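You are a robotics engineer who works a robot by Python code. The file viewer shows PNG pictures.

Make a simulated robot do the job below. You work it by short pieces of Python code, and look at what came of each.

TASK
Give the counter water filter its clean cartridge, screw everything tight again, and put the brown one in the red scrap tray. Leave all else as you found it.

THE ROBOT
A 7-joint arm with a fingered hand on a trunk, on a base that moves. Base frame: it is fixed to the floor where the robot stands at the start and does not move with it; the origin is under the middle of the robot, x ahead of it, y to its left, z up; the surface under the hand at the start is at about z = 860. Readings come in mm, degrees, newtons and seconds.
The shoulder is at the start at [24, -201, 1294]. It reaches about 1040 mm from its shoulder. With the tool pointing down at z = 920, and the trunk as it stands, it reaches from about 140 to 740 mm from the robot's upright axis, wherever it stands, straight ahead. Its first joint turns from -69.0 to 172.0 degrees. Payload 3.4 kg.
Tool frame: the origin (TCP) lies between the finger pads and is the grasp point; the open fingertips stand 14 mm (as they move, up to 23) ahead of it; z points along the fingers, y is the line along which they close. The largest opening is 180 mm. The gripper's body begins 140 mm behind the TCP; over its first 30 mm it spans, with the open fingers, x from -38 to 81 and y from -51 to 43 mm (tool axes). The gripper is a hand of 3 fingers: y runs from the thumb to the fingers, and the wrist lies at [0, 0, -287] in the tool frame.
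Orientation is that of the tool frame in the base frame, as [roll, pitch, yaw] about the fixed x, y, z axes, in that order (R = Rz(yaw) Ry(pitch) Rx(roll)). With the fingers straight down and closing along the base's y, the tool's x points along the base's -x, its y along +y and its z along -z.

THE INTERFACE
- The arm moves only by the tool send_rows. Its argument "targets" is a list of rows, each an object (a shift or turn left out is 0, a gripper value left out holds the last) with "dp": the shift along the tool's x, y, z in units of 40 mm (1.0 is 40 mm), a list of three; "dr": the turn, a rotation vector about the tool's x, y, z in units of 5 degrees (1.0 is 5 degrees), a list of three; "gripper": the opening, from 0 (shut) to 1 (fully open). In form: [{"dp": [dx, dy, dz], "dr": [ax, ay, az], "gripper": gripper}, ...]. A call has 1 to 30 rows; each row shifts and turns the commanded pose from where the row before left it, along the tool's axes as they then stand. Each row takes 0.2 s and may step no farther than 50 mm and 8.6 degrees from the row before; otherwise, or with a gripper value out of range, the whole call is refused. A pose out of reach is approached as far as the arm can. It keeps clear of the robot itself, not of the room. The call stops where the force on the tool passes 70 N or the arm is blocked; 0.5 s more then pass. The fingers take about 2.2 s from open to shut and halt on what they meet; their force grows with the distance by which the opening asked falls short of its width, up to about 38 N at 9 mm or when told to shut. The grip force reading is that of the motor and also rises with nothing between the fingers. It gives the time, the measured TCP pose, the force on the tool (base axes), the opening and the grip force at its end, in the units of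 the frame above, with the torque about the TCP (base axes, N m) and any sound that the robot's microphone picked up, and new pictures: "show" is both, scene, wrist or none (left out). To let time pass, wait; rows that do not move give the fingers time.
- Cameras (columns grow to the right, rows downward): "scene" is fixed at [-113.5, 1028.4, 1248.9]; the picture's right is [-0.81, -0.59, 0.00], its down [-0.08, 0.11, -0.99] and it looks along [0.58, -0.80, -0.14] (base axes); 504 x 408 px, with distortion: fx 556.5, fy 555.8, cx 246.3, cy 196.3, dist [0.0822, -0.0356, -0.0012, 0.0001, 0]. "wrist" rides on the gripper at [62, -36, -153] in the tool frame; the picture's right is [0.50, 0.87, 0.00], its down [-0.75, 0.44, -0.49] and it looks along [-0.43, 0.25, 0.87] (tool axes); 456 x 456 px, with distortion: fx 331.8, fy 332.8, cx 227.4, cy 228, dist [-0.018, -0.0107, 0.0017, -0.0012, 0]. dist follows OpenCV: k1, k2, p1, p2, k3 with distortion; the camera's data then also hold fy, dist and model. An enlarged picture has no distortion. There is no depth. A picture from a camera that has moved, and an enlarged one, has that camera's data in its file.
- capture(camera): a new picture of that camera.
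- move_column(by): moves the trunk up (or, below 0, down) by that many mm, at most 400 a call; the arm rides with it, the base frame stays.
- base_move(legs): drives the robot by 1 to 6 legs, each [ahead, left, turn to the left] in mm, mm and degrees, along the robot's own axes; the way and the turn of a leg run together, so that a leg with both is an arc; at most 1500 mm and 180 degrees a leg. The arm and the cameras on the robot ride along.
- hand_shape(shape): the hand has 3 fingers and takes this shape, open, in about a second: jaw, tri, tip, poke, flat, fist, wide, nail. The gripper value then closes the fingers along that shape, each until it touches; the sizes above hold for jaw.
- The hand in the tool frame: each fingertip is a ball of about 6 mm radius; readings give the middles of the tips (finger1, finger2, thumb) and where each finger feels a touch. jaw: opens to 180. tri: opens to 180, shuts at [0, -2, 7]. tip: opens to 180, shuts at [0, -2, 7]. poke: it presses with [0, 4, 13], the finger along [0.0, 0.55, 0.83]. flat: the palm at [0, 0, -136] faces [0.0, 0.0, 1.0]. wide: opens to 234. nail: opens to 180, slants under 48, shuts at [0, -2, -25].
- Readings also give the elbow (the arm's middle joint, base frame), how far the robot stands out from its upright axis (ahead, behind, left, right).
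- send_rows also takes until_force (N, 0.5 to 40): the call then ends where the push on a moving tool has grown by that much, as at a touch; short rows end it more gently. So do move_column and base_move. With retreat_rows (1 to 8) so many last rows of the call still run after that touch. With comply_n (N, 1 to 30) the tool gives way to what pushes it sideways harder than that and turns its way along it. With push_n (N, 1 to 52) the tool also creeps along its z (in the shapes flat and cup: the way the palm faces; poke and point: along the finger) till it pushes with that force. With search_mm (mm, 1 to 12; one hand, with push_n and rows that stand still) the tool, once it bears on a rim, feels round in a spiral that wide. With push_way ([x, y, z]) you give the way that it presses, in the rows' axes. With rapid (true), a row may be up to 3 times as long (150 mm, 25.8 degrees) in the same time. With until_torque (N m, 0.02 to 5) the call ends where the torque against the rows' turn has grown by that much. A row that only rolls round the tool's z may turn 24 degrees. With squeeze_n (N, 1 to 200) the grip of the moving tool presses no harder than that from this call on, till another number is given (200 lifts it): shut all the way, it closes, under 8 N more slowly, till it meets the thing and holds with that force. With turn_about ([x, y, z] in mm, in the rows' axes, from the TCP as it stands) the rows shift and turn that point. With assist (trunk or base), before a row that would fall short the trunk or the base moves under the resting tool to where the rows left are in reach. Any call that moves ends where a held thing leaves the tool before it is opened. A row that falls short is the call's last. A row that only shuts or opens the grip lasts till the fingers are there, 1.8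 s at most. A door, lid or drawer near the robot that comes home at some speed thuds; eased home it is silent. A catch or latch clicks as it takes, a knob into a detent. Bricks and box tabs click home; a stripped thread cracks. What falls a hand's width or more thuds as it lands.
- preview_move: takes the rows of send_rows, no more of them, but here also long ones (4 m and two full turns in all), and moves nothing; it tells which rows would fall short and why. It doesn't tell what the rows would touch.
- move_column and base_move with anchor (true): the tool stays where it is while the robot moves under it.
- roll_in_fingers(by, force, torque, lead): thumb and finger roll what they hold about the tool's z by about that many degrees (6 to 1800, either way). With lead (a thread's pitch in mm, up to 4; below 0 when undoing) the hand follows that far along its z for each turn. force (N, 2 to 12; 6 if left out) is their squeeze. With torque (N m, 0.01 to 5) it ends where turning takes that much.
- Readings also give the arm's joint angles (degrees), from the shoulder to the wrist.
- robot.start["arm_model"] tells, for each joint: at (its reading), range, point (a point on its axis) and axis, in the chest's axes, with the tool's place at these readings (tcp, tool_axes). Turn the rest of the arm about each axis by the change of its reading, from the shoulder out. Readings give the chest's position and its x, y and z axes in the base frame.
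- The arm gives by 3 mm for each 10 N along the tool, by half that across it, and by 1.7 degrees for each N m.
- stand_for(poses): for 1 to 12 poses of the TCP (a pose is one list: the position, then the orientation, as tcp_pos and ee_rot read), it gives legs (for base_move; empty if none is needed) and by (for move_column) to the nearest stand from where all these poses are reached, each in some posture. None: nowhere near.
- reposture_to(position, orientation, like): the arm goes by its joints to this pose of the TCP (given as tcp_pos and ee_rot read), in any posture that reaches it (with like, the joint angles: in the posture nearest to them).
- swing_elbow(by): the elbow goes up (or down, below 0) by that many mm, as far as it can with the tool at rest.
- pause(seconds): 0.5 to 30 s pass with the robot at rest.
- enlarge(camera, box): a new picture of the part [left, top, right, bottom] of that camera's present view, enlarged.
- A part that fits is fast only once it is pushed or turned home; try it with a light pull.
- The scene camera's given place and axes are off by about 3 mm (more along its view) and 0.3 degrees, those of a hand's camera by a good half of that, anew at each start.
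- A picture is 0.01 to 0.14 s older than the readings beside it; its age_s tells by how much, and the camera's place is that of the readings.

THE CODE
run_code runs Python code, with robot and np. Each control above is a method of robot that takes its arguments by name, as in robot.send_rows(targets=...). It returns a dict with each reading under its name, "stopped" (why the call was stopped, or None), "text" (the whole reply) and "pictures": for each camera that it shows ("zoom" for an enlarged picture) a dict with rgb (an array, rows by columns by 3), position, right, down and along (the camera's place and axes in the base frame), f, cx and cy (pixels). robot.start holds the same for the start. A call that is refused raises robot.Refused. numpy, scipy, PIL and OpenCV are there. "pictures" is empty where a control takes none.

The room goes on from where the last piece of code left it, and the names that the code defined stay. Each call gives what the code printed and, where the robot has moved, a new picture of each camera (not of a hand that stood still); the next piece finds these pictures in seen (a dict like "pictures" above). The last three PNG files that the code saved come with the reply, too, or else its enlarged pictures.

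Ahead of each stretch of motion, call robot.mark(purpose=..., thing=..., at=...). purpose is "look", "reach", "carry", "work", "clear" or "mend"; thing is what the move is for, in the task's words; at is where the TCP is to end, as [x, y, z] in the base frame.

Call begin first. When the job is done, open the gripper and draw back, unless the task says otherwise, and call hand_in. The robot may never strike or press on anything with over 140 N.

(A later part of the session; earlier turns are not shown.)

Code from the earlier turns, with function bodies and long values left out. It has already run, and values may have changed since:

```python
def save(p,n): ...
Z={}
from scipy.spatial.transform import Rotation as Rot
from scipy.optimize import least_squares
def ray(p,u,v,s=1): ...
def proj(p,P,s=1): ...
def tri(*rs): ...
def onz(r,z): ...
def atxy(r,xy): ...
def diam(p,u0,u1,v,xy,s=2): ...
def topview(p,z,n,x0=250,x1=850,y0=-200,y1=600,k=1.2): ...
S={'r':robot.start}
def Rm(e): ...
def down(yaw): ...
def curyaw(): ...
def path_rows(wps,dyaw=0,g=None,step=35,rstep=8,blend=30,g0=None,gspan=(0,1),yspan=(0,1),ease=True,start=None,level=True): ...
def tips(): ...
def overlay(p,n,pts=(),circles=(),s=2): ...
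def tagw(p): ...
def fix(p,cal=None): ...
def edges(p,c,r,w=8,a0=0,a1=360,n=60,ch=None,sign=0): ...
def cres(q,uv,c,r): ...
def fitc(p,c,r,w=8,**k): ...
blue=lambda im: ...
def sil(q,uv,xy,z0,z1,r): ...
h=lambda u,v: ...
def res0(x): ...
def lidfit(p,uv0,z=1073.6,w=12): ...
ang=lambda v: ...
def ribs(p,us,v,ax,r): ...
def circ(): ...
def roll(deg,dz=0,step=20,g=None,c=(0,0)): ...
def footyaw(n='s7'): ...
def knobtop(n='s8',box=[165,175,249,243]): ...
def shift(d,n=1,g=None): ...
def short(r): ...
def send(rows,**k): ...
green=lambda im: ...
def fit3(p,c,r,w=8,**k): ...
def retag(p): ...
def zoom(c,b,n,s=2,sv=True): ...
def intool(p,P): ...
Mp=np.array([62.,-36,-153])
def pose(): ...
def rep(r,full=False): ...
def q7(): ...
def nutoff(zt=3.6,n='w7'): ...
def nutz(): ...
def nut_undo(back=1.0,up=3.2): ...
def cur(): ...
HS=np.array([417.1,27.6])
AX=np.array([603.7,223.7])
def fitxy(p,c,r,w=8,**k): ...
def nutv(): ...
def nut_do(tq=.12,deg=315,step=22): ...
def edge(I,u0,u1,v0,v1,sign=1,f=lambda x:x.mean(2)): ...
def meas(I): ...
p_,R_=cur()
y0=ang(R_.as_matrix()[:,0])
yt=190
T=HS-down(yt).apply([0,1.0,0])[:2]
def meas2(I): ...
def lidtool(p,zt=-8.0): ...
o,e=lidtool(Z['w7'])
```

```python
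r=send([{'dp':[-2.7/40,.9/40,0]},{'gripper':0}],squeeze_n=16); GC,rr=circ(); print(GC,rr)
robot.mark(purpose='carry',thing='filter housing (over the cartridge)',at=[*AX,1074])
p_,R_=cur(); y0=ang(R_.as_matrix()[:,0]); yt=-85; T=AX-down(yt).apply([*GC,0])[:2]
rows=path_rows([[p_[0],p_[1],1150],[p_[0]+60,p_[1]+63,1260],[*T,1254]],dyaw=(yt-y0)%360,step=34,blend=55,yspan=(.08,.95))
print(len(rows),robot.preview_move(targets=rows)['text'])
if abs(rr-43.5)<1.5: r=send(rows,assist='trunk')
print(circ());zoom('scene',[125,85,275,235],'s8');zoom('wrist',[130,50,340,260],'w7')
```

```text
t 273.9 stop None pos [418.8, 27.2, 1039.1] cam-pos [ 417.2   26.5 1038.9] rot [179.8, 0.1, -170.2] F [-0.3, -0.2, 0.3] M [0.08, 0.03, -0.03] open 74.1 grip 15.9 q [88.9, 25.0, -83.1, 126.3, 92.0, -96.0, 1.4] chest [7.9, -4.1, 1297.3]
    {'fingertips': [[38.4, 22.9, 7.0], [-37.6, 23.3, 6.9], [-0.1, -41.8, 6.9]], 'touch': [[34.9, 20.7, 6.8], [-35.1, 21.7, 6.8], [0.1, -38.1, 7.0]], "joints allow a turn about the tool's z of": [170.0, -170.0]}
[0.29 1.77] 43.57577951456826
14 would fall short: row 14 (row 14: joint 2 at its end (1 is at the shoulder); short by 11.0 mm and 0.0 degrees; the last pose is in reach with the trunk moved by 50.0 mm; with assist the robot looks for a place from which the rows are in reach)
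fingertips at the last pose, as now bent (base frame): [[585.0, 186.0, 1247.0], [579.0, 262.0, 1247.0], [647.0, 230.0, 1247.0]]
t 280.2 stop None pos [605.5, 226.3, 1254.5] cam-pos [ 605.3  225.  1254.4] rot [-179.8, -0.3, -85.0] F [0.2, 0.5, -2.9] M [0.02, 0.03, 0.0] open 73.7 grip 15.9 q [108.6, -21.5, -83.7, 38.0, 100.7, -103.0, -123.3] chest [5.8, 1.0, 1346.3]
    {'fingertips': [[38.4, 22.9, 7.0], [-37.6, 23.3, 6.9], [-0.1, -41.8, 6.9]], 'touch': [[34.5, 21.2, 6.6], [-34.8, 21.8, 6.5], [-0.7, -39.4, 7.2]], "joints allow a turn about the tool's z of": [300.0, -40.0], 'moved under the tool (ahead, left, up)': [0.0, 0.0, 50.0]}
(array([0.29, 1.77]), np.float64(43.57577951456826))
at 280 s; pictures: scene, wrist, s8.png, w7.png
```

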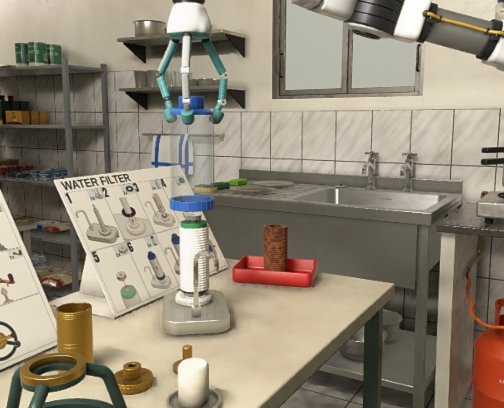

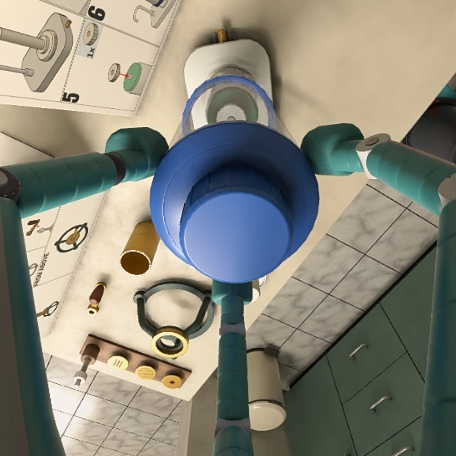

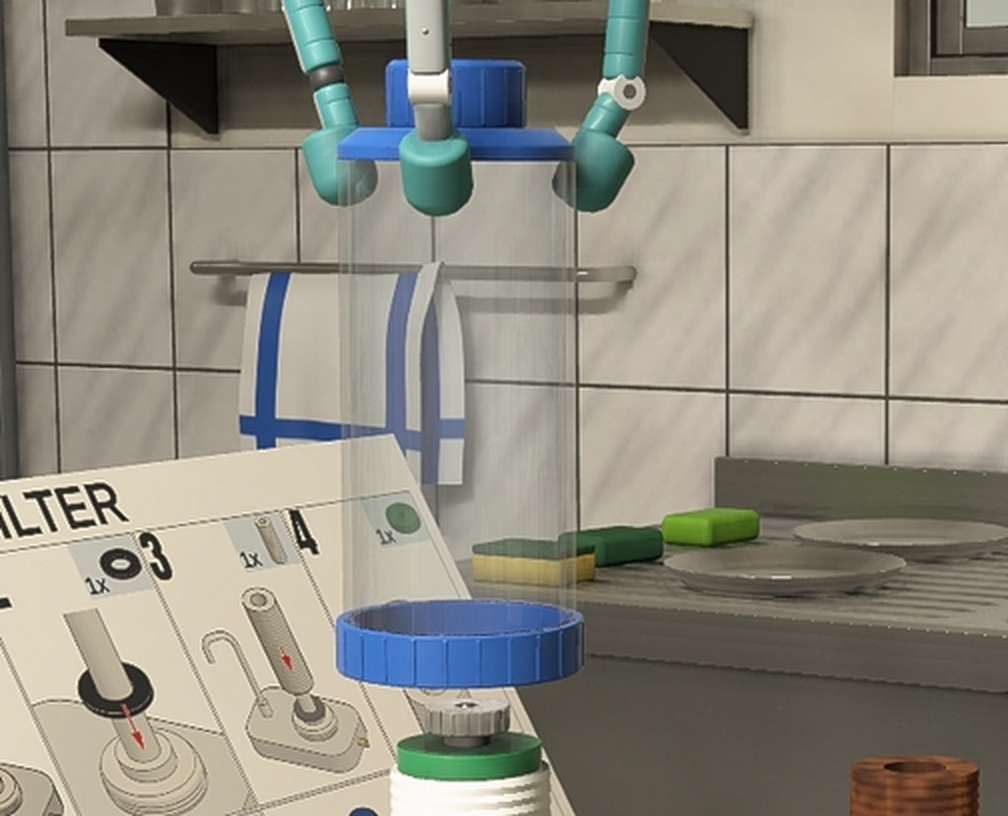

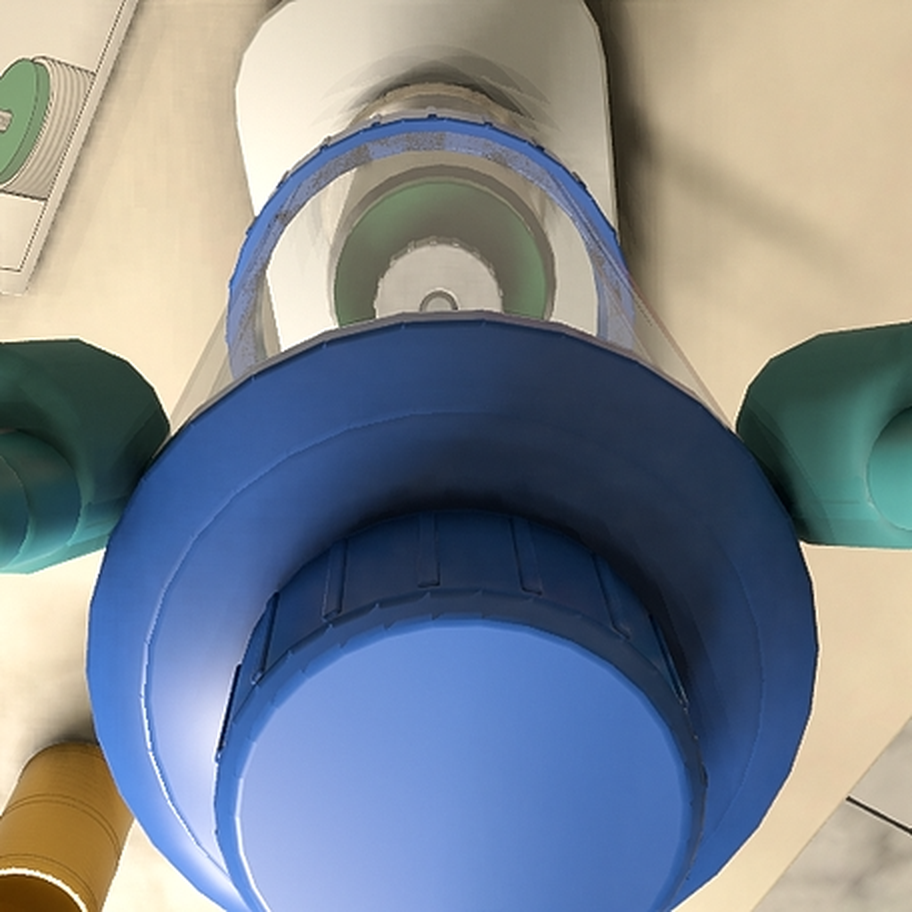

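```python
sc=fix(Z['s8']); p=Z['w7']; q=fix(p)
ring=atxy(ray(sc,460.5,640,2),AX); lid=atxy(ray(sc,456.5,150,2),AX); nut=atxy(ray(sc,467.5,706,2),AX); print('scene',ring,lid,nut)
def ringfit(p,ztop):
    q=fix(p); y=ang(p['tR'].as_matrix()[:,0])+30; c0=np.r_[(p['tp']+p['tR'].apply([0,1.5,ztop]))[:2],p['tp'][2]-ztop]
    for w in(10,4):
        uv=edges(p,c0,44,w,a0=y-85,a1=y+85,ch=blue,sign=-1)
        s=least_squares(lambda x:sil(q,uv,x,c0[2]-18,c0[2],43.9),c0[:2],loss='cauchy',f_scale=.5); c0[:2]=s.x
    return c0,np.median(abs(s.fun))
rc,e=ringfit(p,160.5); nw=onz(ray(q,439,307,2),1061.7); o,e2=lidtool(p); print('wrist ring',rc,e,'nut',nw,'lid',p['tp']+p['tR'].apply(o),o,e2,'ring in tool',intool(p,rc))
overlay(q,'w7',[nw],[(rc,43.9),([*rc[:2],rc[2]-18],37.5)])
```

```text
scene [ 604.9  224.8 1085.6] [ 604.6  224.5 1258.8] [ 603.2  223.3 1061.6]
wrist ring [ 604.69  226.15 1093.87] 0.9720027214990712 nut [ 603.9  223.6 1061.7] lid [ 602.6  226.2 1260.8] [-1.43  2.53 -6.45] 0.7425346345964434 ring in tool [ -2.15   0.83 160.49]
at 280 s; pictures: w7.png
```

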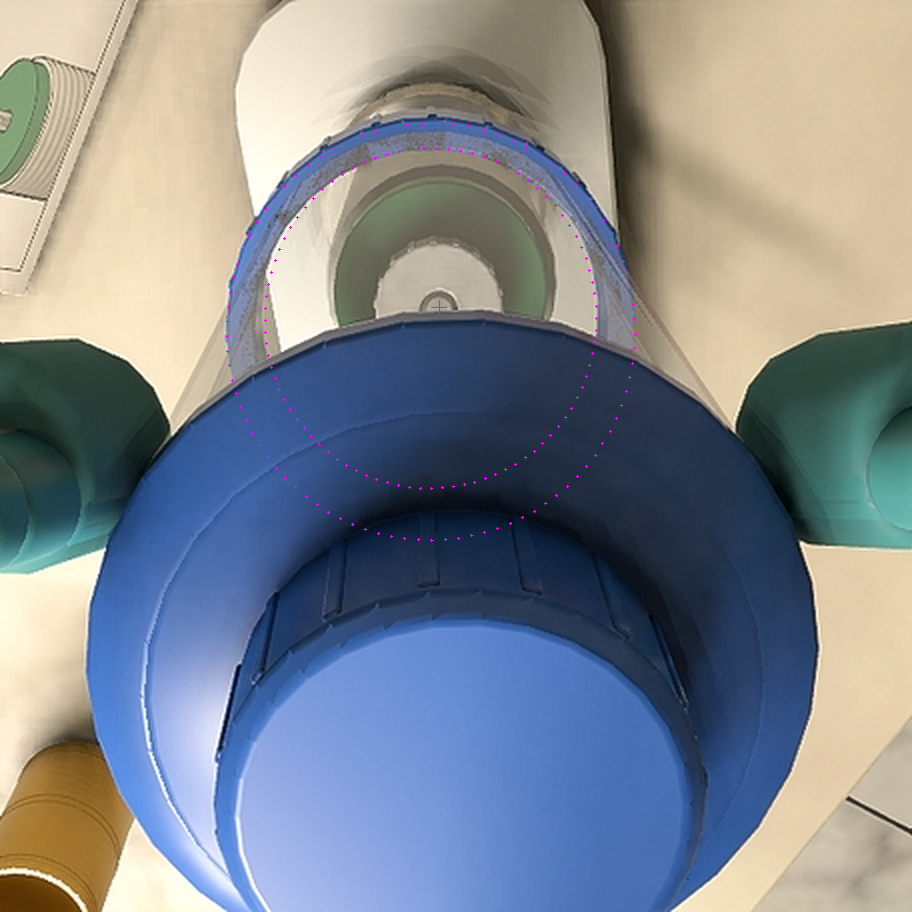

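```python
HC=np.array([-1.0,1.6])
p_,R_=cur(); y0=ang(R_.as_matrix()[:,0]); dy=38
ctr=p_[:2]+R_.apply([*HC,0])[:2]+[-1.2,-1.8]; T=ctr-down(y0+dy).apply([*HC,0])[:2]; print(ctr,T)
r=send(path_rows([[*T,1225],[*T,1086]],dyaw=dy,step=26,blend=10,yspan=(.25,1),level=False))
print(circ());zoom('scene',[150,265,255,350],'s7');zoom('scene',[150,160,250,241],'s8');zoom('wrist',[130,50,340,260],'w7')
```

```text
[602.5  224.69] [604.35 225.05]
t 282.9 stop None pos [602.3, 225.6, 1084.6] cam-pos [ 603.8  225.4 1084.2] rot [179.8, -0.2, -47.3] F [-1.0, 0.6, -3.2] M [-0.01, -0.03, 0.0] open 73.8 grip 16.0 q [93.6, -14.7, -90.3, 55.2, 93.1, -91.1, -152.8] chest [5.9, 0.5, 1346.6]
    {'fingertips': [[38.4, 22.9, 7.0], [-37.6, 23.3, 6.9], [-0.1, -41.8, 6.9]], 'touch': [[35.2, 20.7, 6.5], [-34.9, 21.6, 6.8], [0.8, -39.0, 7.0]], "joints allow a turn about the tool's z of": [330.0, -10.0]}
(array([0.29, 1.77]), np.float64(43.57577951456826))
at 283 s; pictures: scene, wrist, s7.png, s8.png, w7.png
```

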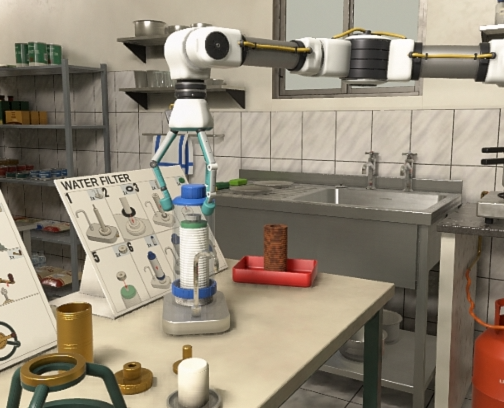

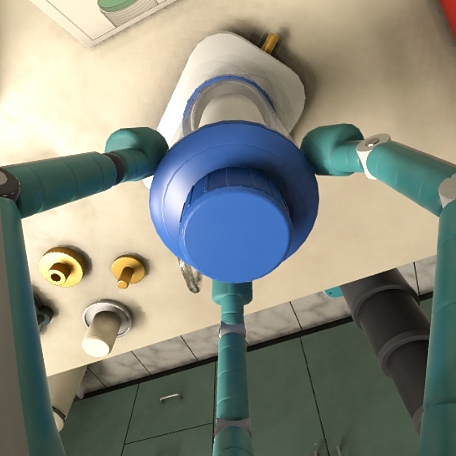

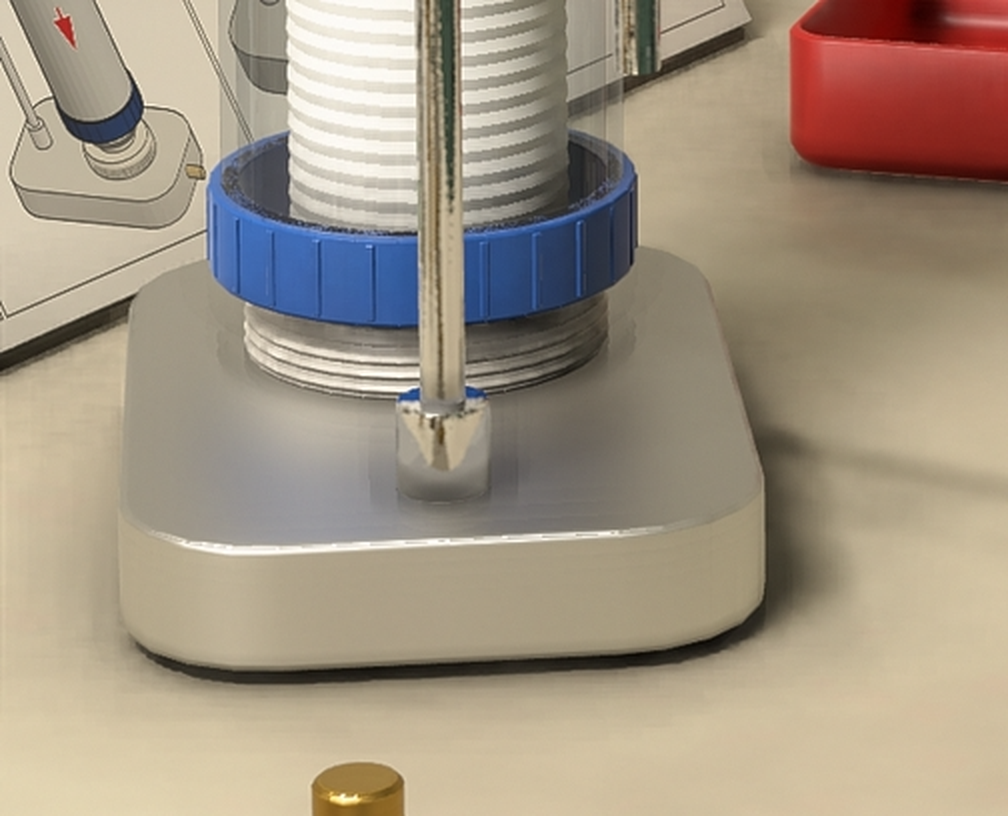

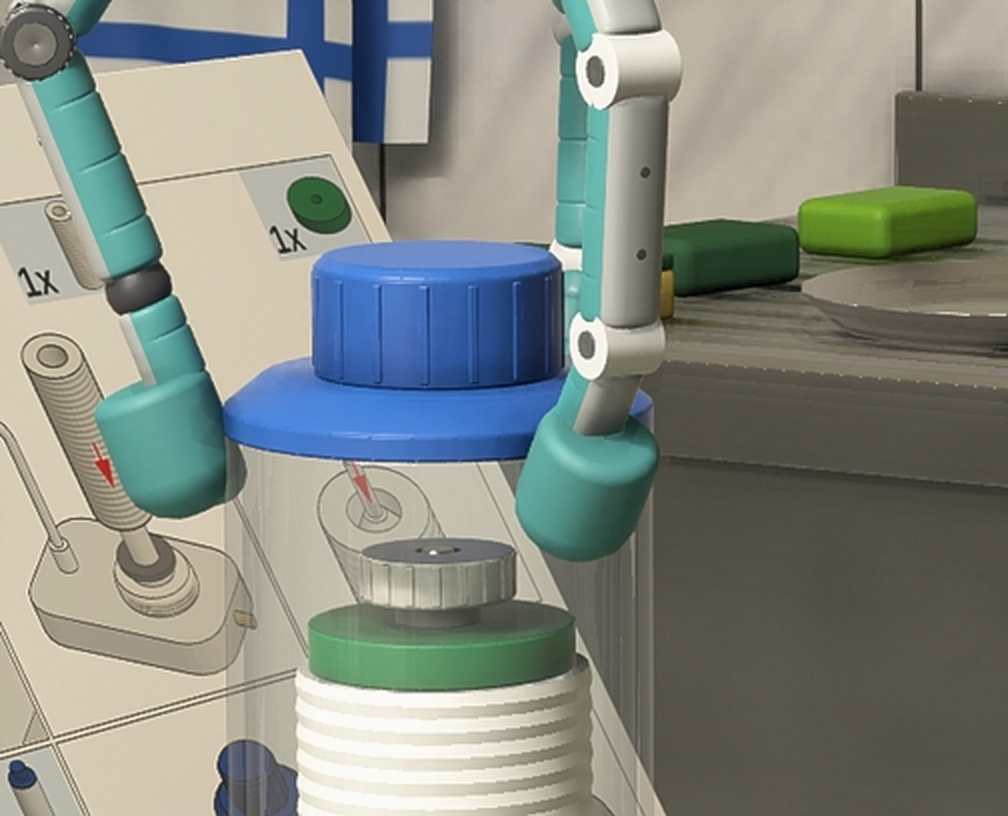

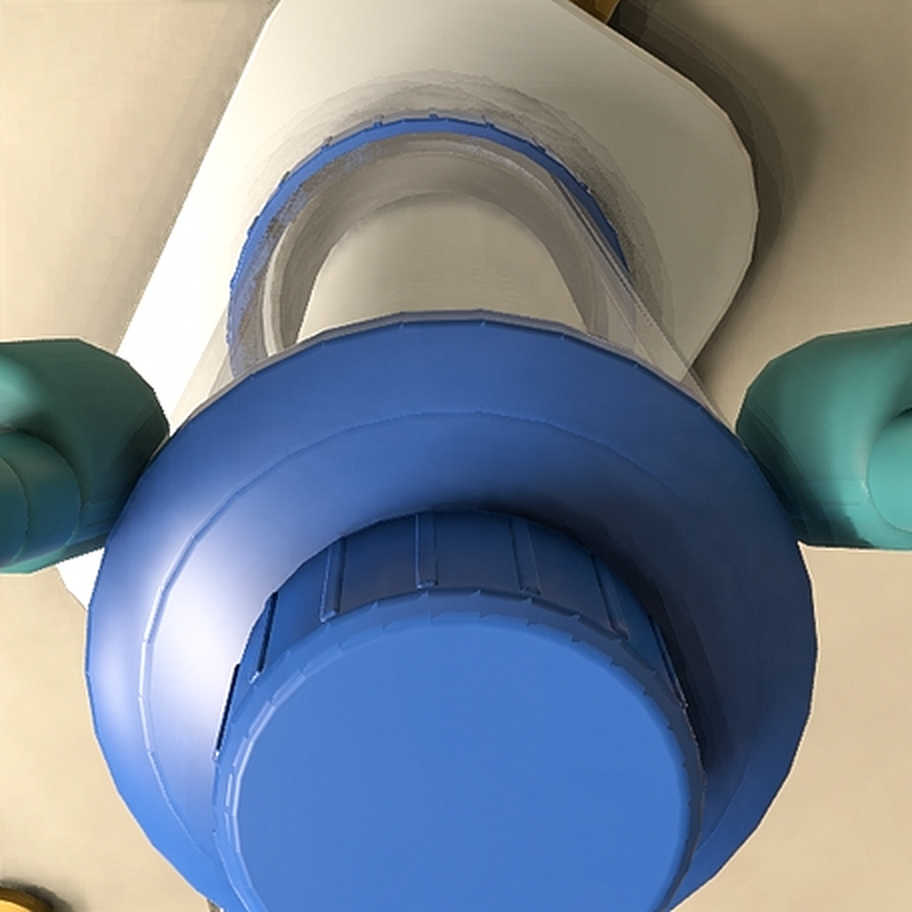

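```python
r=send(shift([-.4,-.4,-15],10),until_force=4.5)
print(circ());zoom('scene',[150,265,255,350],'s7');zoom('scene',[165,185,249,253],'s8')
```

```text
t 285.0 stop stopped in row 8: the force on the tool changed by as much as was asked; the commanded pose now lies on the row's line, as far along as the tool got pos [605.5, 225.5, 1077.2] cam-pos [ 604.5  223.5 1075.7] rot [179.8, -0.1, -47.4] F [2.2, -0.1, -3.5] M [0.04, 0.01, -0.01] open 74.4 grip 16.4 q [92.8, -14.4, -90.6, 55.8, 92.5, -90.6, -152.5] chest [7.4, -1.0, 1345.4]
    {'fingertips': [[38.4, 22.9, 7.0], [-36.7, 23.0, 7.7], [0.1, -43.3, 7.1]], 'touch': [[35.4, 21.2, 7.2], [-34.5, 21.1, 7.6], [0.2, -39.3, 7.0]], "joints allow a turn about the tool's z of": [330.0, -10.0], 'stopped in row 8': "the force on the tool changed by as much as was asked; the commanded pose now lies on the row's line, as far along as the tool got"}
(array([0.82, 0.46]), np.float64(43.76856426007733))
at 285 s; pictures: scene, wrist, s7.png, s8.png
```

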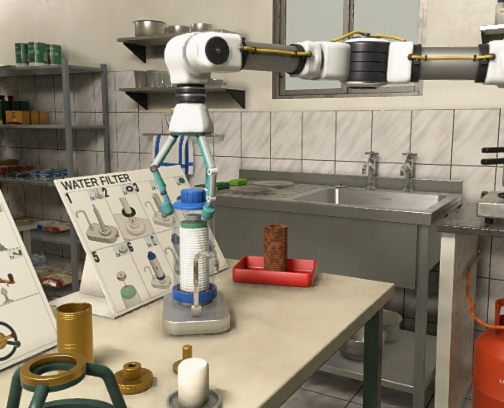

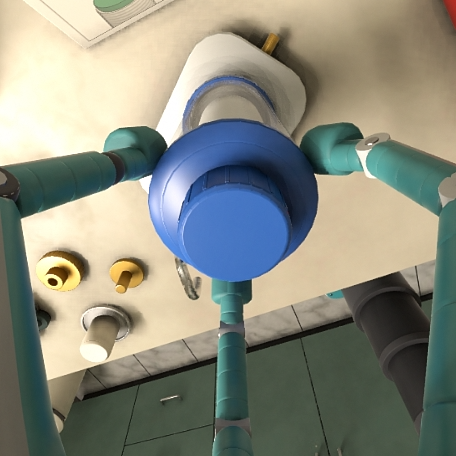

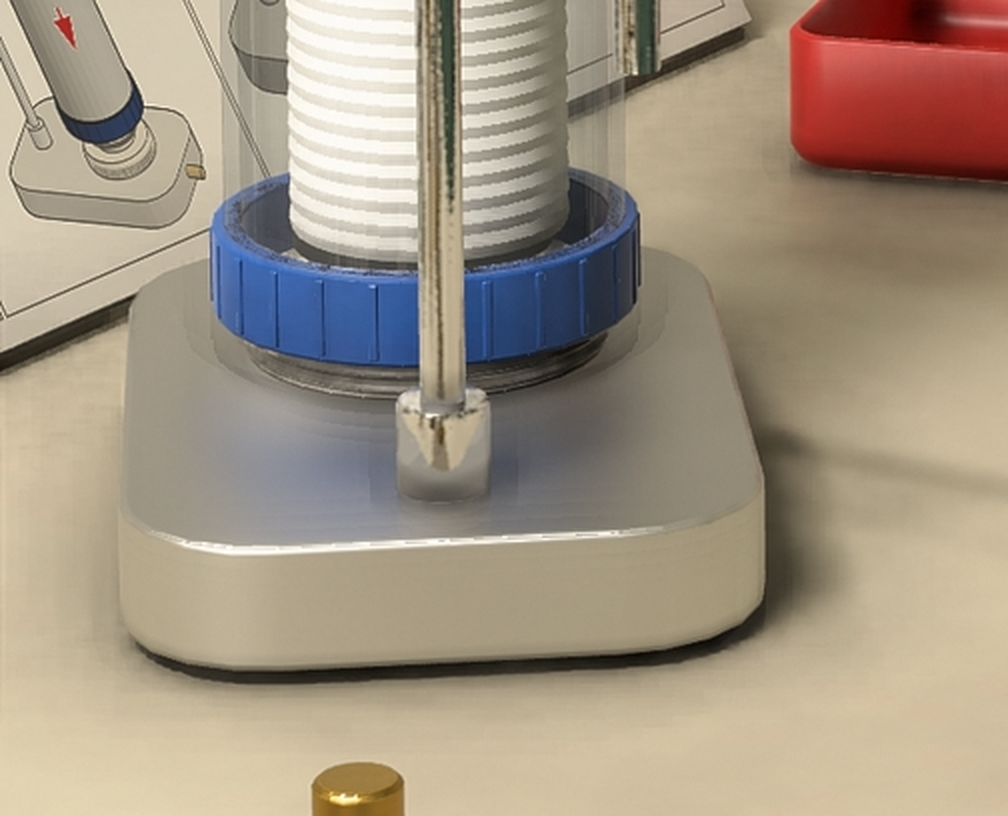

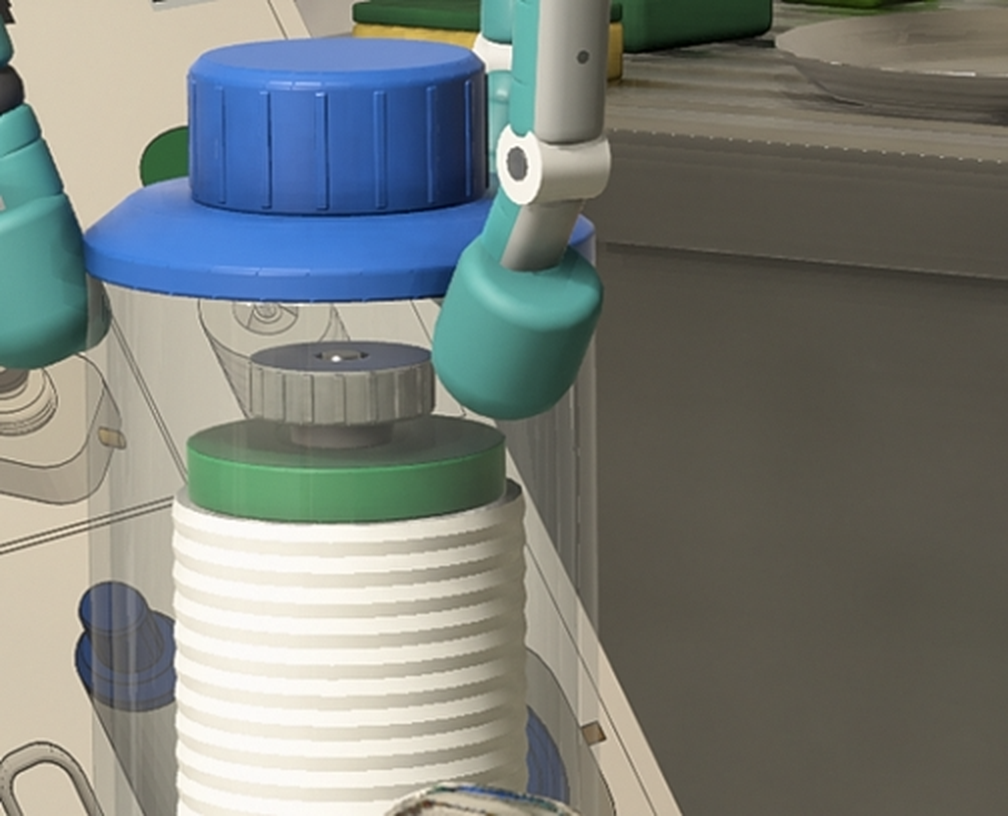

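```python
def knobv():
    p=zoom('scene',[165,185,249,253],'s8'); return 2*edge(p,160,180,8,60,1,blue)+.5
def turn(deg,c,step=20,**k):
    """roll about c, with the side load eased off along the way"""
    F=np.array(S['r']['contact_force'],float); F[2]=0; corr=F*.45 if np.linalg.norm(F)>1.2 else F*0
    rows=roll(deg,step=step,c=c); R=cur()[1]; m=min(2,len(rows))
    for w in rows[:m]:
        w['dp']=(np.array(w['dp'])+R.inv().apply(corr)/m/40).tolist(); R=R*Rot.from_rotvec(np.array(w['dr'])*5,degrees=True)
    return send(rows,**k)
robot.mark(purpose='work',thing='filter housing (screw tight)',at=[*AX,1068])
print(knobv()); HT=0
for d in(110,105,103):
    r=turn(-d,(-.4,1.3),push_n=2,until_torque=.3); HT+=d; print(circ(),knobv())
    if r['bad'] or np.hypot(*r['contact_force'][:2])>4.5: break
zoom('scene',[150,265,255,350],'s7')
```

```text
37.08
t 286.8 stop None pos [603.7, 223.4, 1074.6] cam-pos [ 602.7  223.4 1073.8] rot [-179.8, 0.0, -157.0] F [2.8, 0.0, -2.7] M [0.08, -0.01, 0.05] open 74.3 grip 16.6 q [90.4, -14.0, -86.7, 56.7, 87.9, -92.9, -42.4] chest [7.2, -1.3, 1345.4]
    {'fingertips': [[37.0, 23.7, 6.7], [-38.4, 22.1, 6.7], [0.1, -43.3, 7.1]], 'touch': [[33.6, 20.9, 6.8], [-34.4, 19.8, 7.0], [0.2, -39.8, 6.9]], "joints allow a turn about the tool's z of": [210.0, -120.0]}
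(array([-0.23,  0.54]), np.float64(43.841761077434434)) 42.54
t 288.6 stop None pos [602.9, 223.8, 1074.8] cam-pos [ 600.9  224.4 1073.8] rot [-179.8, 0.1, 98.1] F [-0.8, -2.3, -3.0] M [-0.01, 0.06, 0.07] open 74.0 grip 16.0 q [86.9, -14.7, -81.1, 56.0, 81.6, -96.4, 62.0] chest [5.8, -0.5, 1345.4]
    {'fingertips': [[37.0, 23.7, 6.7], [-38.3, 22.9, 7.0], [-0.9, -42.1, 7.3]], 'touch': [[34.3, 20.9, 6.7], [-34.7, 21.5, 6.2], [-0.8, -38.6, 7.3]], "joints allow a turn about the tool's z of": [110.0, -230.0]}
(array([-0.42,  1.44]), np.float64(43.53985656118975)) 48.06
t 290.4 stop None pos [604.9, 225.6, 1073.4] cam-pos [ 604.6  224.6 1071.8] rot [179.8, 0.1, -4.9] F [0.5, 0.0, -2.8] M [0.06, -0.03, 0.07] open 74.1 grip 16.0 q [81.8, -16.5, -72.3, 54.7, 71.3, -101.5, 163.0] chest [5.3, 0.1, 1345.4]
    {'fingertips': [[38.2, 22.8, 7.3], [-37.0, 23.4, 7.0], [-0.9, -42.1, 7.3]], 'touch': [[34.4, 21.1, 7.2], [-34.8, 20.7, 6.4], [-0.2, -38.6, 6.8]], "joints allow a turn about the tool's z of": [10.0, -330.0]}
(array([0.43, 1.33]), np.float64(43.44939699346537)) 52.9
at 290 s; pictures: scene, wrist, s8.png, s7.png
```

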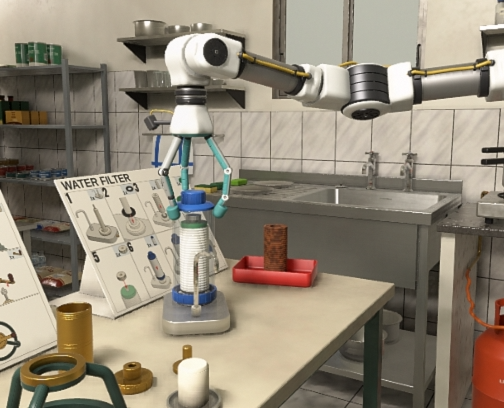

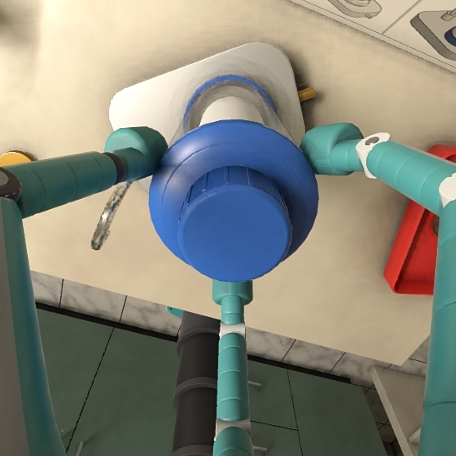

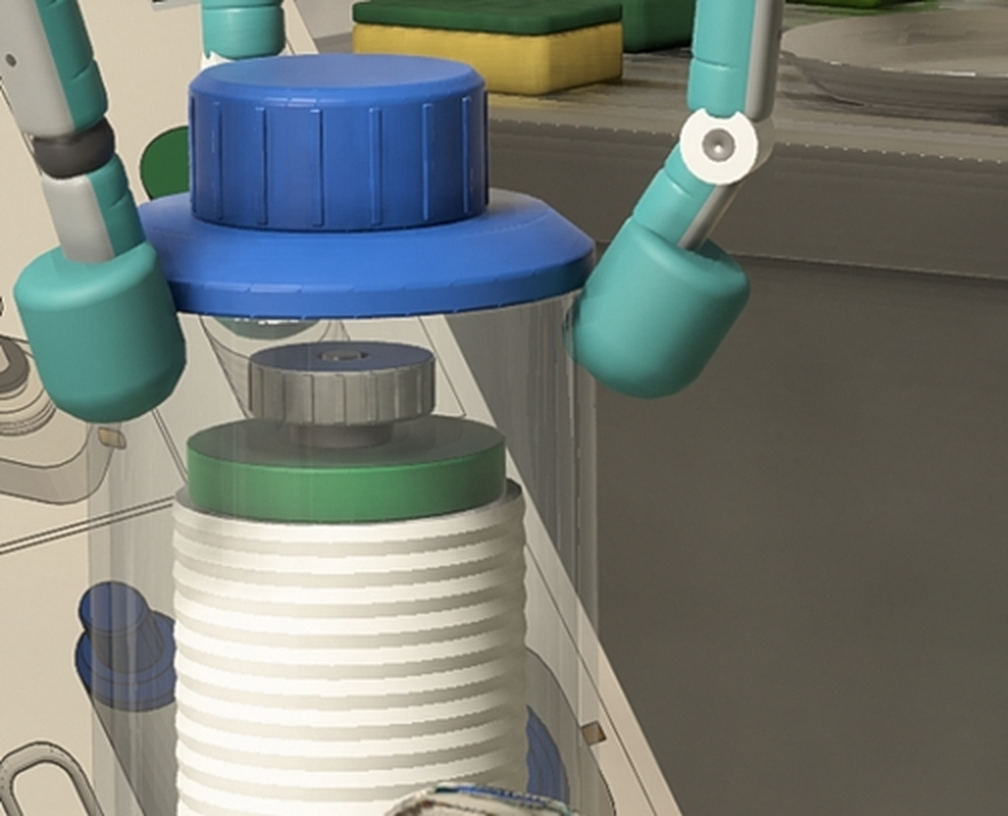

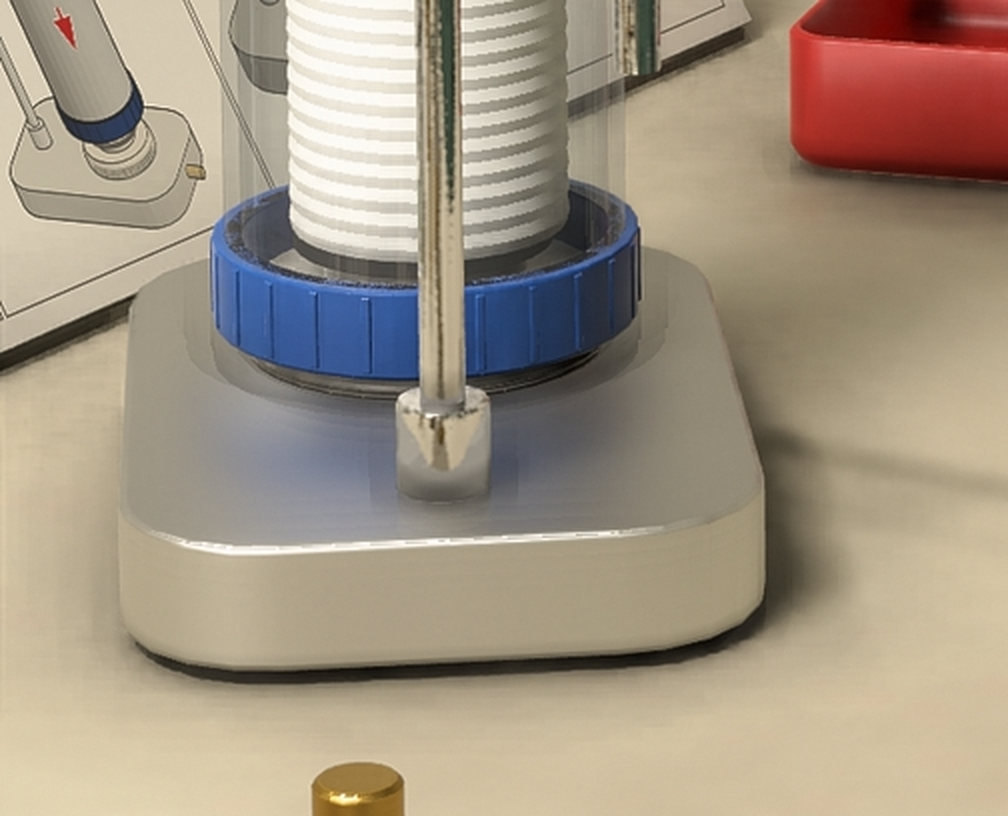

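```python
ref,e=lidtool(zoom('wrist',[130,120,340,330],'w7',sv=False)); print('ref',ref,e)
def lidxy(zt):
    o,e=lidtool(zoom('wrist',[130,120,340,330],'w7'),zt); 
    d=o-(Mp); return o,e
def regrip(sq,dz=0):
    r=send([{'gripper':104/180}]+roll(q7()+161,dz=dz,step=23.9,c=(0,1.3)))
    if r['bad']: return r
    o,e=lidtool(zoom('wrist',[130,120,340,330],'w7')); d=o[:2]-np.array([-1.1,2.0]); print('lid',o,e,'shift',d)
    if np.linalg.norm(d)>4.5: r['bad']=True; return r
    r=send([{'dp':[d[0]/40,d[1]/40,0]},{'gripper':0}],squeeze_n=sq); print(circ()); return r
r=regrip(16,dz=-2)
if not r['bad']:
    for d in(110,105,103):
        r=turn(-d,(0,1.3),push_n=2,until_torque=.3); HT+=d; print(circ(),knobv())
        if r['bad'] or np.hypot(*r['contact_force'][:2])>4.5: break
print(HT);zoom('scene',[150,265,255,350],'s7')
```

```text
ref [-0.98  1.85 -6.68] 0.407131559174107
t 295.0 stop None pos [605.3, 225.0, 1073.0] cam-pos [ 604.8  223.  1070. ] rot [179.8, -0.1, -41.0] F [-0.4, 0.5, 0.5] M [-0.01, 0.0, 0.02] open 102.9 grip 0.1 q [89.0, -14.7, -85.0, 55.2, 85.7, -93.8, -159.3] chest [6.2, -0.7, 1345.5]
    {'fingertips': [[49.6, 29.4, 7.6], [-49.8, 29.3, 6.2], [0.0, -57.5, 6.8]], "joints allow a turn about the tool's z of": [330.0, -10.0]}
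lid [-1.14  2.16 -8.32] 0.554735727918564 shift [-0.04  0.16]
t 296.7 stop None pos [605.6, 225.4, 1072.5] cam-pos [ 605.1  223.4 1069.5] rot [179.8, -0.1, -41.1] F [0.7, 0.6, 0.3] M [-0.08, 0.03, 0.04] open 74.9 grip 16.3 q [88.9, -14.8, -85.0, 55.1, 85.6, -93.8, -159.2] chest [6.4, -0.5, 1345.5]
    {'fingertips': [[38.3, 21.9, 7.4], [-39.1, 23.3, 7.0], [-0.2, -41.9, 7.0]], 'touch': [[35.0, 21.3, 7.0], [-36.7, 20.4, 6.4], [0.3, -38.8, 7.3]], "joints allow a turn about the tool's z of": [330.0, -10.0]}
(array([-0.77,  1.96]), np.float64(43.86607724657783))
t 298.5 stop None pos [605.8, 222.7, 1070.9] cam-pos [ 604.2  221.  1070.1] rot [179.9, -0.2, -150.9] F [-0.6, -0.3, 1.7] M [0.12, 0.06, 0.06] open 74.9 grip 16.1 q [84.7, -14.9, -78.2, 55.7, 77.9, -97.8, -49.9] chest [5.9, -0.9, 1345.5]
    {'fingertips': [[38.3, 21.9, 7.4], [-39.1, 23.3, 7.0], [0.6, -42.2, 5.4]], 'touch': [[35.5, 20.8, 6.4], [-36.4, 20.5, 7.4], [0.4, -39.2, 5.8]], "joints allow a turn about the tool's z of": [230.0, -120.0]}
(array([-0.78,  1.75]), np.float64(43.96806787694)) 58.62
t 300.3 stop None pos [603.1, 225.2, 1070.0] cam-pos [ 601.3  223.5 1068.1] rot [179.8, 0.0, 104.0] F [-0.9, 0.7, 1.6] M [0.0, -0.09, 0.05] open 74.9 grip 15.3 q [78.8, -16.9, -68.3, 55.7, 65.9, -103.7, 53.4] chest [5.8, -0.5, 1345.5]
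    {'fingertips': [[38.3, 21.9, 7.4], [-39.1, 23.3, 7.0], [0.6, -42.2, 5.4]], 'touch': [[35.0, 21.3, 6.8], [-35.8, 20.7, 6.7], [0.0, -38.6, 5.4]], "joints allow a turn about the tool's z of": [120.0, -220.0]}
(array([-0.78,  1.75]), np.float64(43.96806787694)) 63.54
t 302.0 stop None pos [604.4, 225.2, 1069.1] cam-pos [ 603.7  223.9 1067.3] rot [179.7, 0.0, 1.1] F [0.1, 1.6, -0.2] M [0.02, -0.01, 0.05] open 74.8 grip 15.6 q [72.2, -22.8, -53.6, 51.4, 47.3, -109.9, 149.8] chest [6.0, -0.2, 1345.5]
    {'fingertips': [[38.3, 21.9, 7.4], [-38.9, 21.5, 7.2], [0.0, -41.4, 7.1]], 'touch': [[34.4, 21.3, 6.7], [-35.6, 19.6, 7.4], [0.2, -38.7, 7.1]], "joints allow a turn about the tool's z of": [20.0, -330.0]}
(array([-0.2 ,  1.96]), np.float64(43.35688005974319)) 68.74
636
at 302 s; pictures: scene, wrist, w7.png, s8.png, s7.png
```

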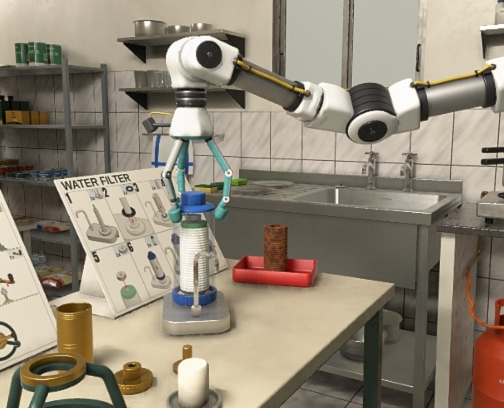

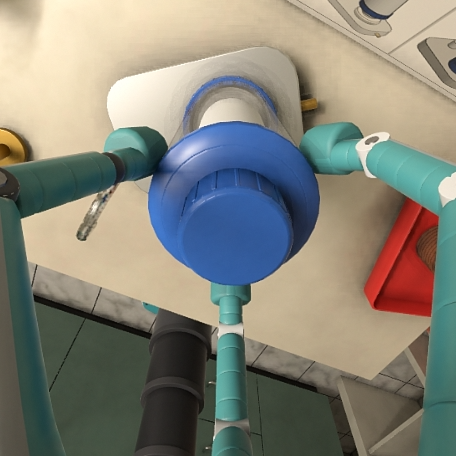

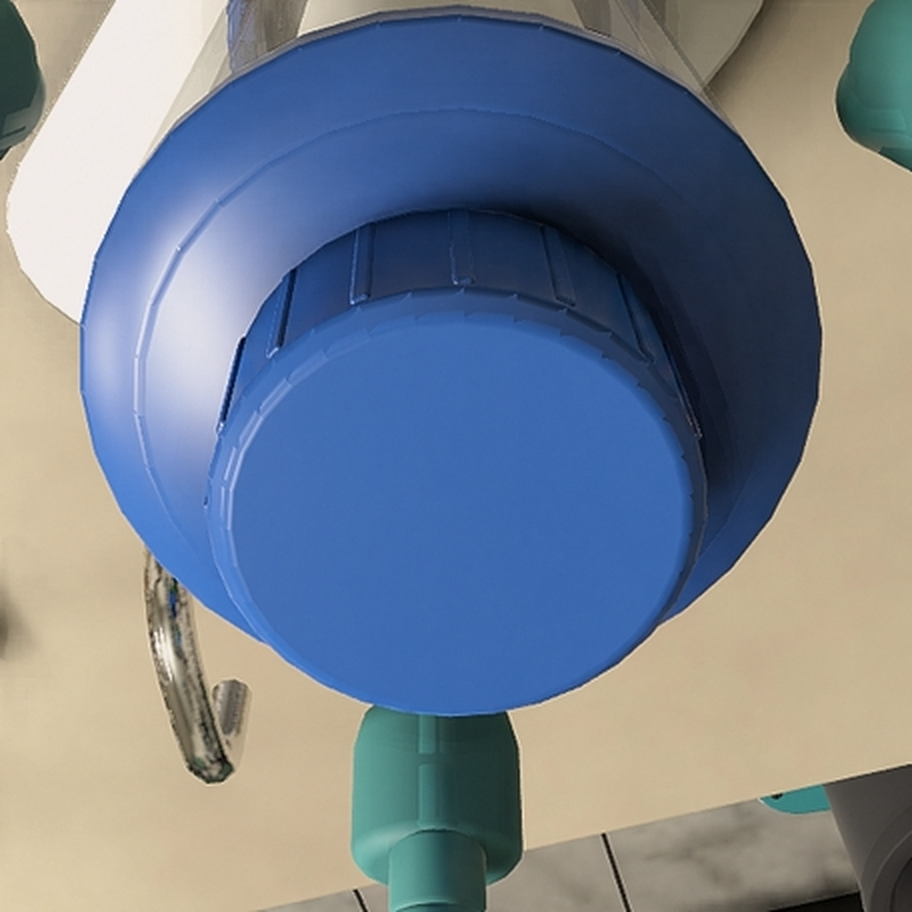

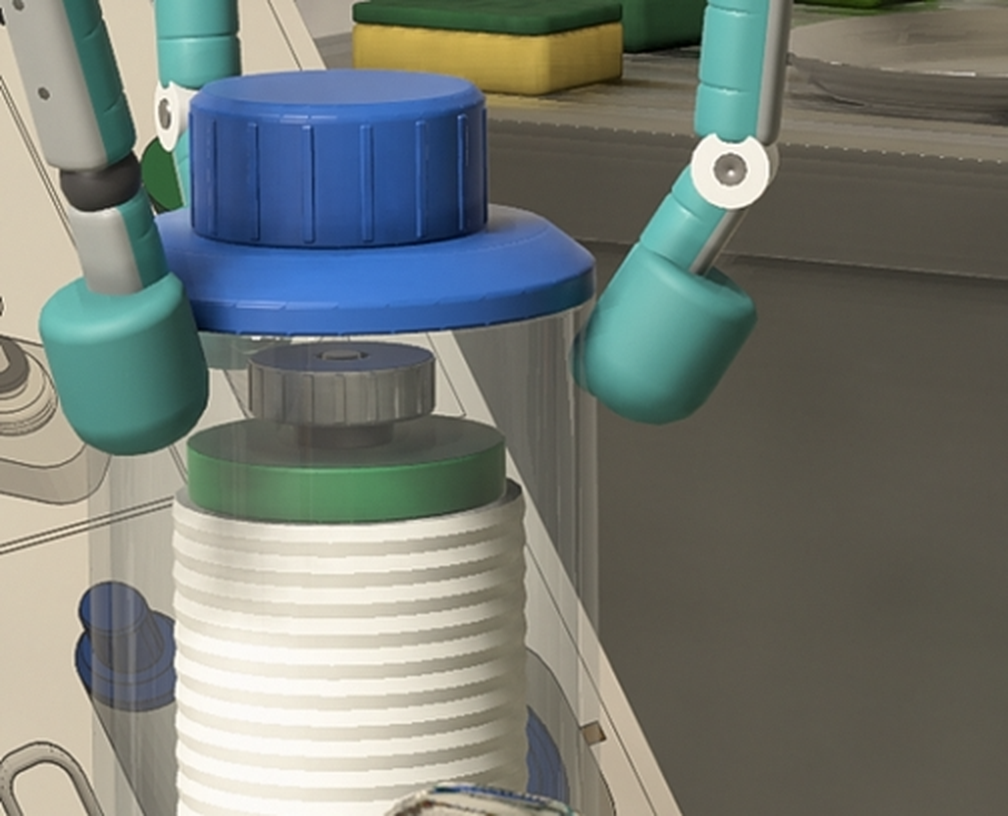

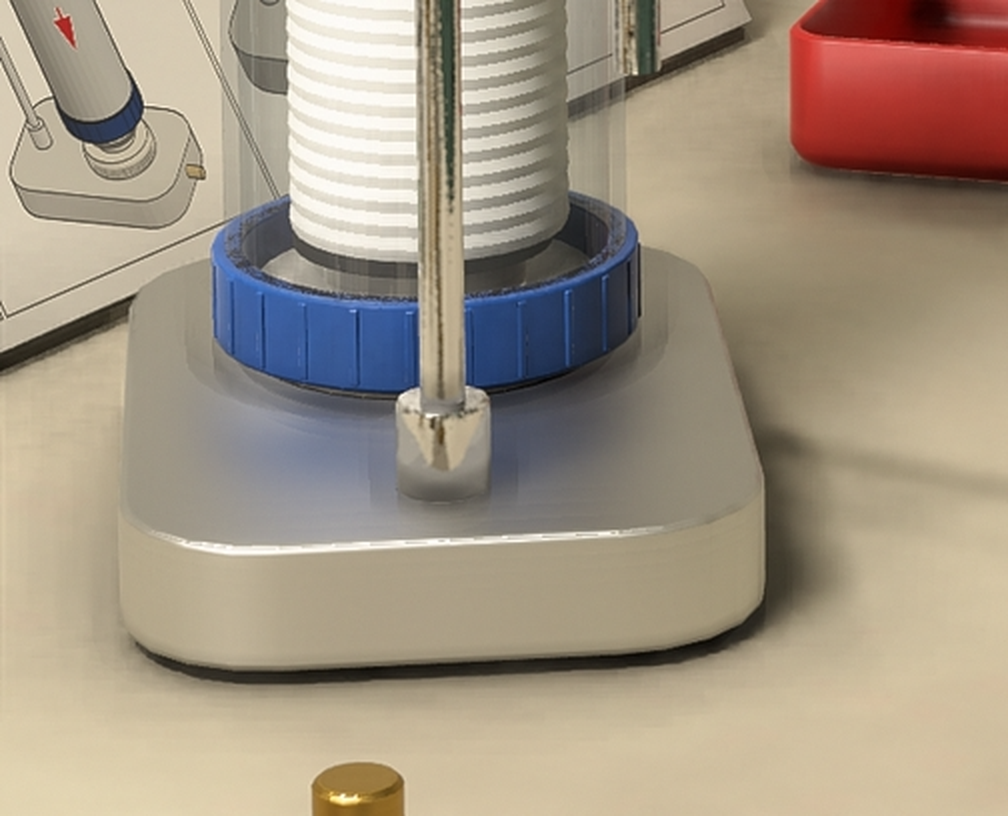

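```python
r=regrip(200,dz=-1)
if not r['bad']:
    GC=np.clip(circ()[0],[-1,1.5],[.5,2.8])
    for d,k in((120,dict(push_n=2)),(120,dict(push_n=5))):
        r=turn(-d,GC,until_torque=.3,**k); HT+=d; print(circ(),knobv())
        if r['bad'] or np.hypot(*r['contact_force'][:2])>4.5: break
    else:
        y_a=ang(cur()[1].as_matrix()[:,0])
        r=turn(-70,GC,step=5,until_torque=.3,push_n=15); HT+=(y_a-ang(cur()[1].as_matrix()[:,0]))%360; print(circ(),knobv())
print(HT);zoom('scene',[150,265,255,350],'s7')
```

```text
t 306.7 stop None pos [604.9, 224.4, 1065.8] cam-pos [ 604.8  223.2 1065.9] rot [179.8, -0.1, -48.2] F [-0.3, -0.2, 0.7] M [-0.01, 0.04, 0.0] open 102.6 grip 0.0 q [87.6, -14.9, -84.0, 55.0, 83.9, -94.2, -152.3] chest [5.5, -0.3, 1347.7]
    {'fingertips': [[50.9, 29.1, 6.3], [-49.6, 28.6, 7.0], [-0.5, -57.8, 8.1]], "joints allow a turn about the tool's z of": [330.0, -20.0]}
lid [ -1.41   1.73 -10.38] 0.4532091726701431 shift [-0.31 -0.27]
t 308.5 stop None pos [605.8, 224.8, 1066.2] cam-pos [ 605.9  223.3 1065.7] rot [179.6, -0.1, -48.5] F [2.7, 1.7, -0.4] M [-0.03, 0.05, -0.03] open 73.4 grip 38.0 q [87.6, -15.0, -84.1, 54.6, 83.9, -94.2, -152.2] chest [6.3, -0.5, 1348.2]
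    {'fingertips': [[36.9, 22.9, 6.8], [-39.1, 21.5, 7.7], [0.1, -40.7, 5.9]], 'touch': [[34.9, 20.4, 7.2], [-35.5, 21.4, 6.5], [0.2, -37.8, 6.3]], "joints allow a turn about the tool's z of": [330.0, -20.0]}
(array([-0.73,  2.23]), np.float64(42.93606824644023))
t 310.3 stop None pos [604.7, 221.1, 1063.9] cam-pos [ 602.3  221.  1064. ] rot [-179.9, -0.3, -168.3] F [2.0, -1.0, 0.9] M [0.18, 0.06, 0.05] open 73.4 grip 37.7 q [82.4, -15.3, -75.5, 55.6, 74.2, -99.3, -32.9] chest [6.4, -1.4, 1348.2]
    {'fingertips': [[37.7, 22.2, 6.6], [-38.0, 23.4, 5.4], [0.1, -40.7, 5.9]], 'touch': [[34.9, 21.2, 6.6], [-36.4, 22.0, 5.3], [0.3, -37.9, 6.1]], "joints allow a turn about the tool's z of": [210.0, -140.0]}
(array([-0.47,  2.33]), np.float64(43.03539158174371)) 74.9
t 312.1 stop None pos [602.7, 225.7, 1063.2] cam-pos [ 601.9  225.7 1063.7] rot [179.6, 0.2, 71.5] F [-0.6, 0.7, 4.2] M [0.06, -0.03, 0.03] open 73.5 grip 38.3 q [74.9, -19.4, -62.2, 53.8, 57.3, -106.2, 83.3] chest [4.5, -1.0, 1347.0]
    {'fingertips': [[36.8, 22.6, 6.0], [-39.4, 21.2, 7.0], [0.1, -40.7, 5.9]], 'touch': [[35.4, 20.5, 6.7], [-36.0, 22.0, 7.1], [-0.3, -37.6, 6.6]], "joints allow a turn about the tool's z of": [90.0, -260.0]}
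(array([-0.94,  2.19]), np.float64(42.903242009464755)) 80.84
t 315.4 stop None pos [604.4, 227.8, 1061.7] cam-pos [ 604.7  226.4 1061.8] rot [179.7, -0.1, 1.9] F [-2.4, 0.6, 14.7] M [-0.07, -0.01, 0.04] open 73.5 grip 38.2 q [71.1, -24.7, -51.2, 48.4, 43.1, -109.2, 146.6] chest [2.8, -1.0, 1347.6]
    {'fingertips': [[36.8, 22.6, 6.0], [-37.3, 23.6, 6.2], [-0.1, -40.2, 6.1]], 'touch': [[34.6, 21.0, 5.6], [-35.5, 22.3, 6.4], [0.3, -37.5, 5.7]], "joints allow a turn about the tool's z of": [20.0, -320.0]}
(array([-0.53,  2.29]), np.float64(42.496146868620826)) 84.24
945.5941451389349
at 315 s; pictures: scene, wrist, w7.png, s8.png, s7.png
```

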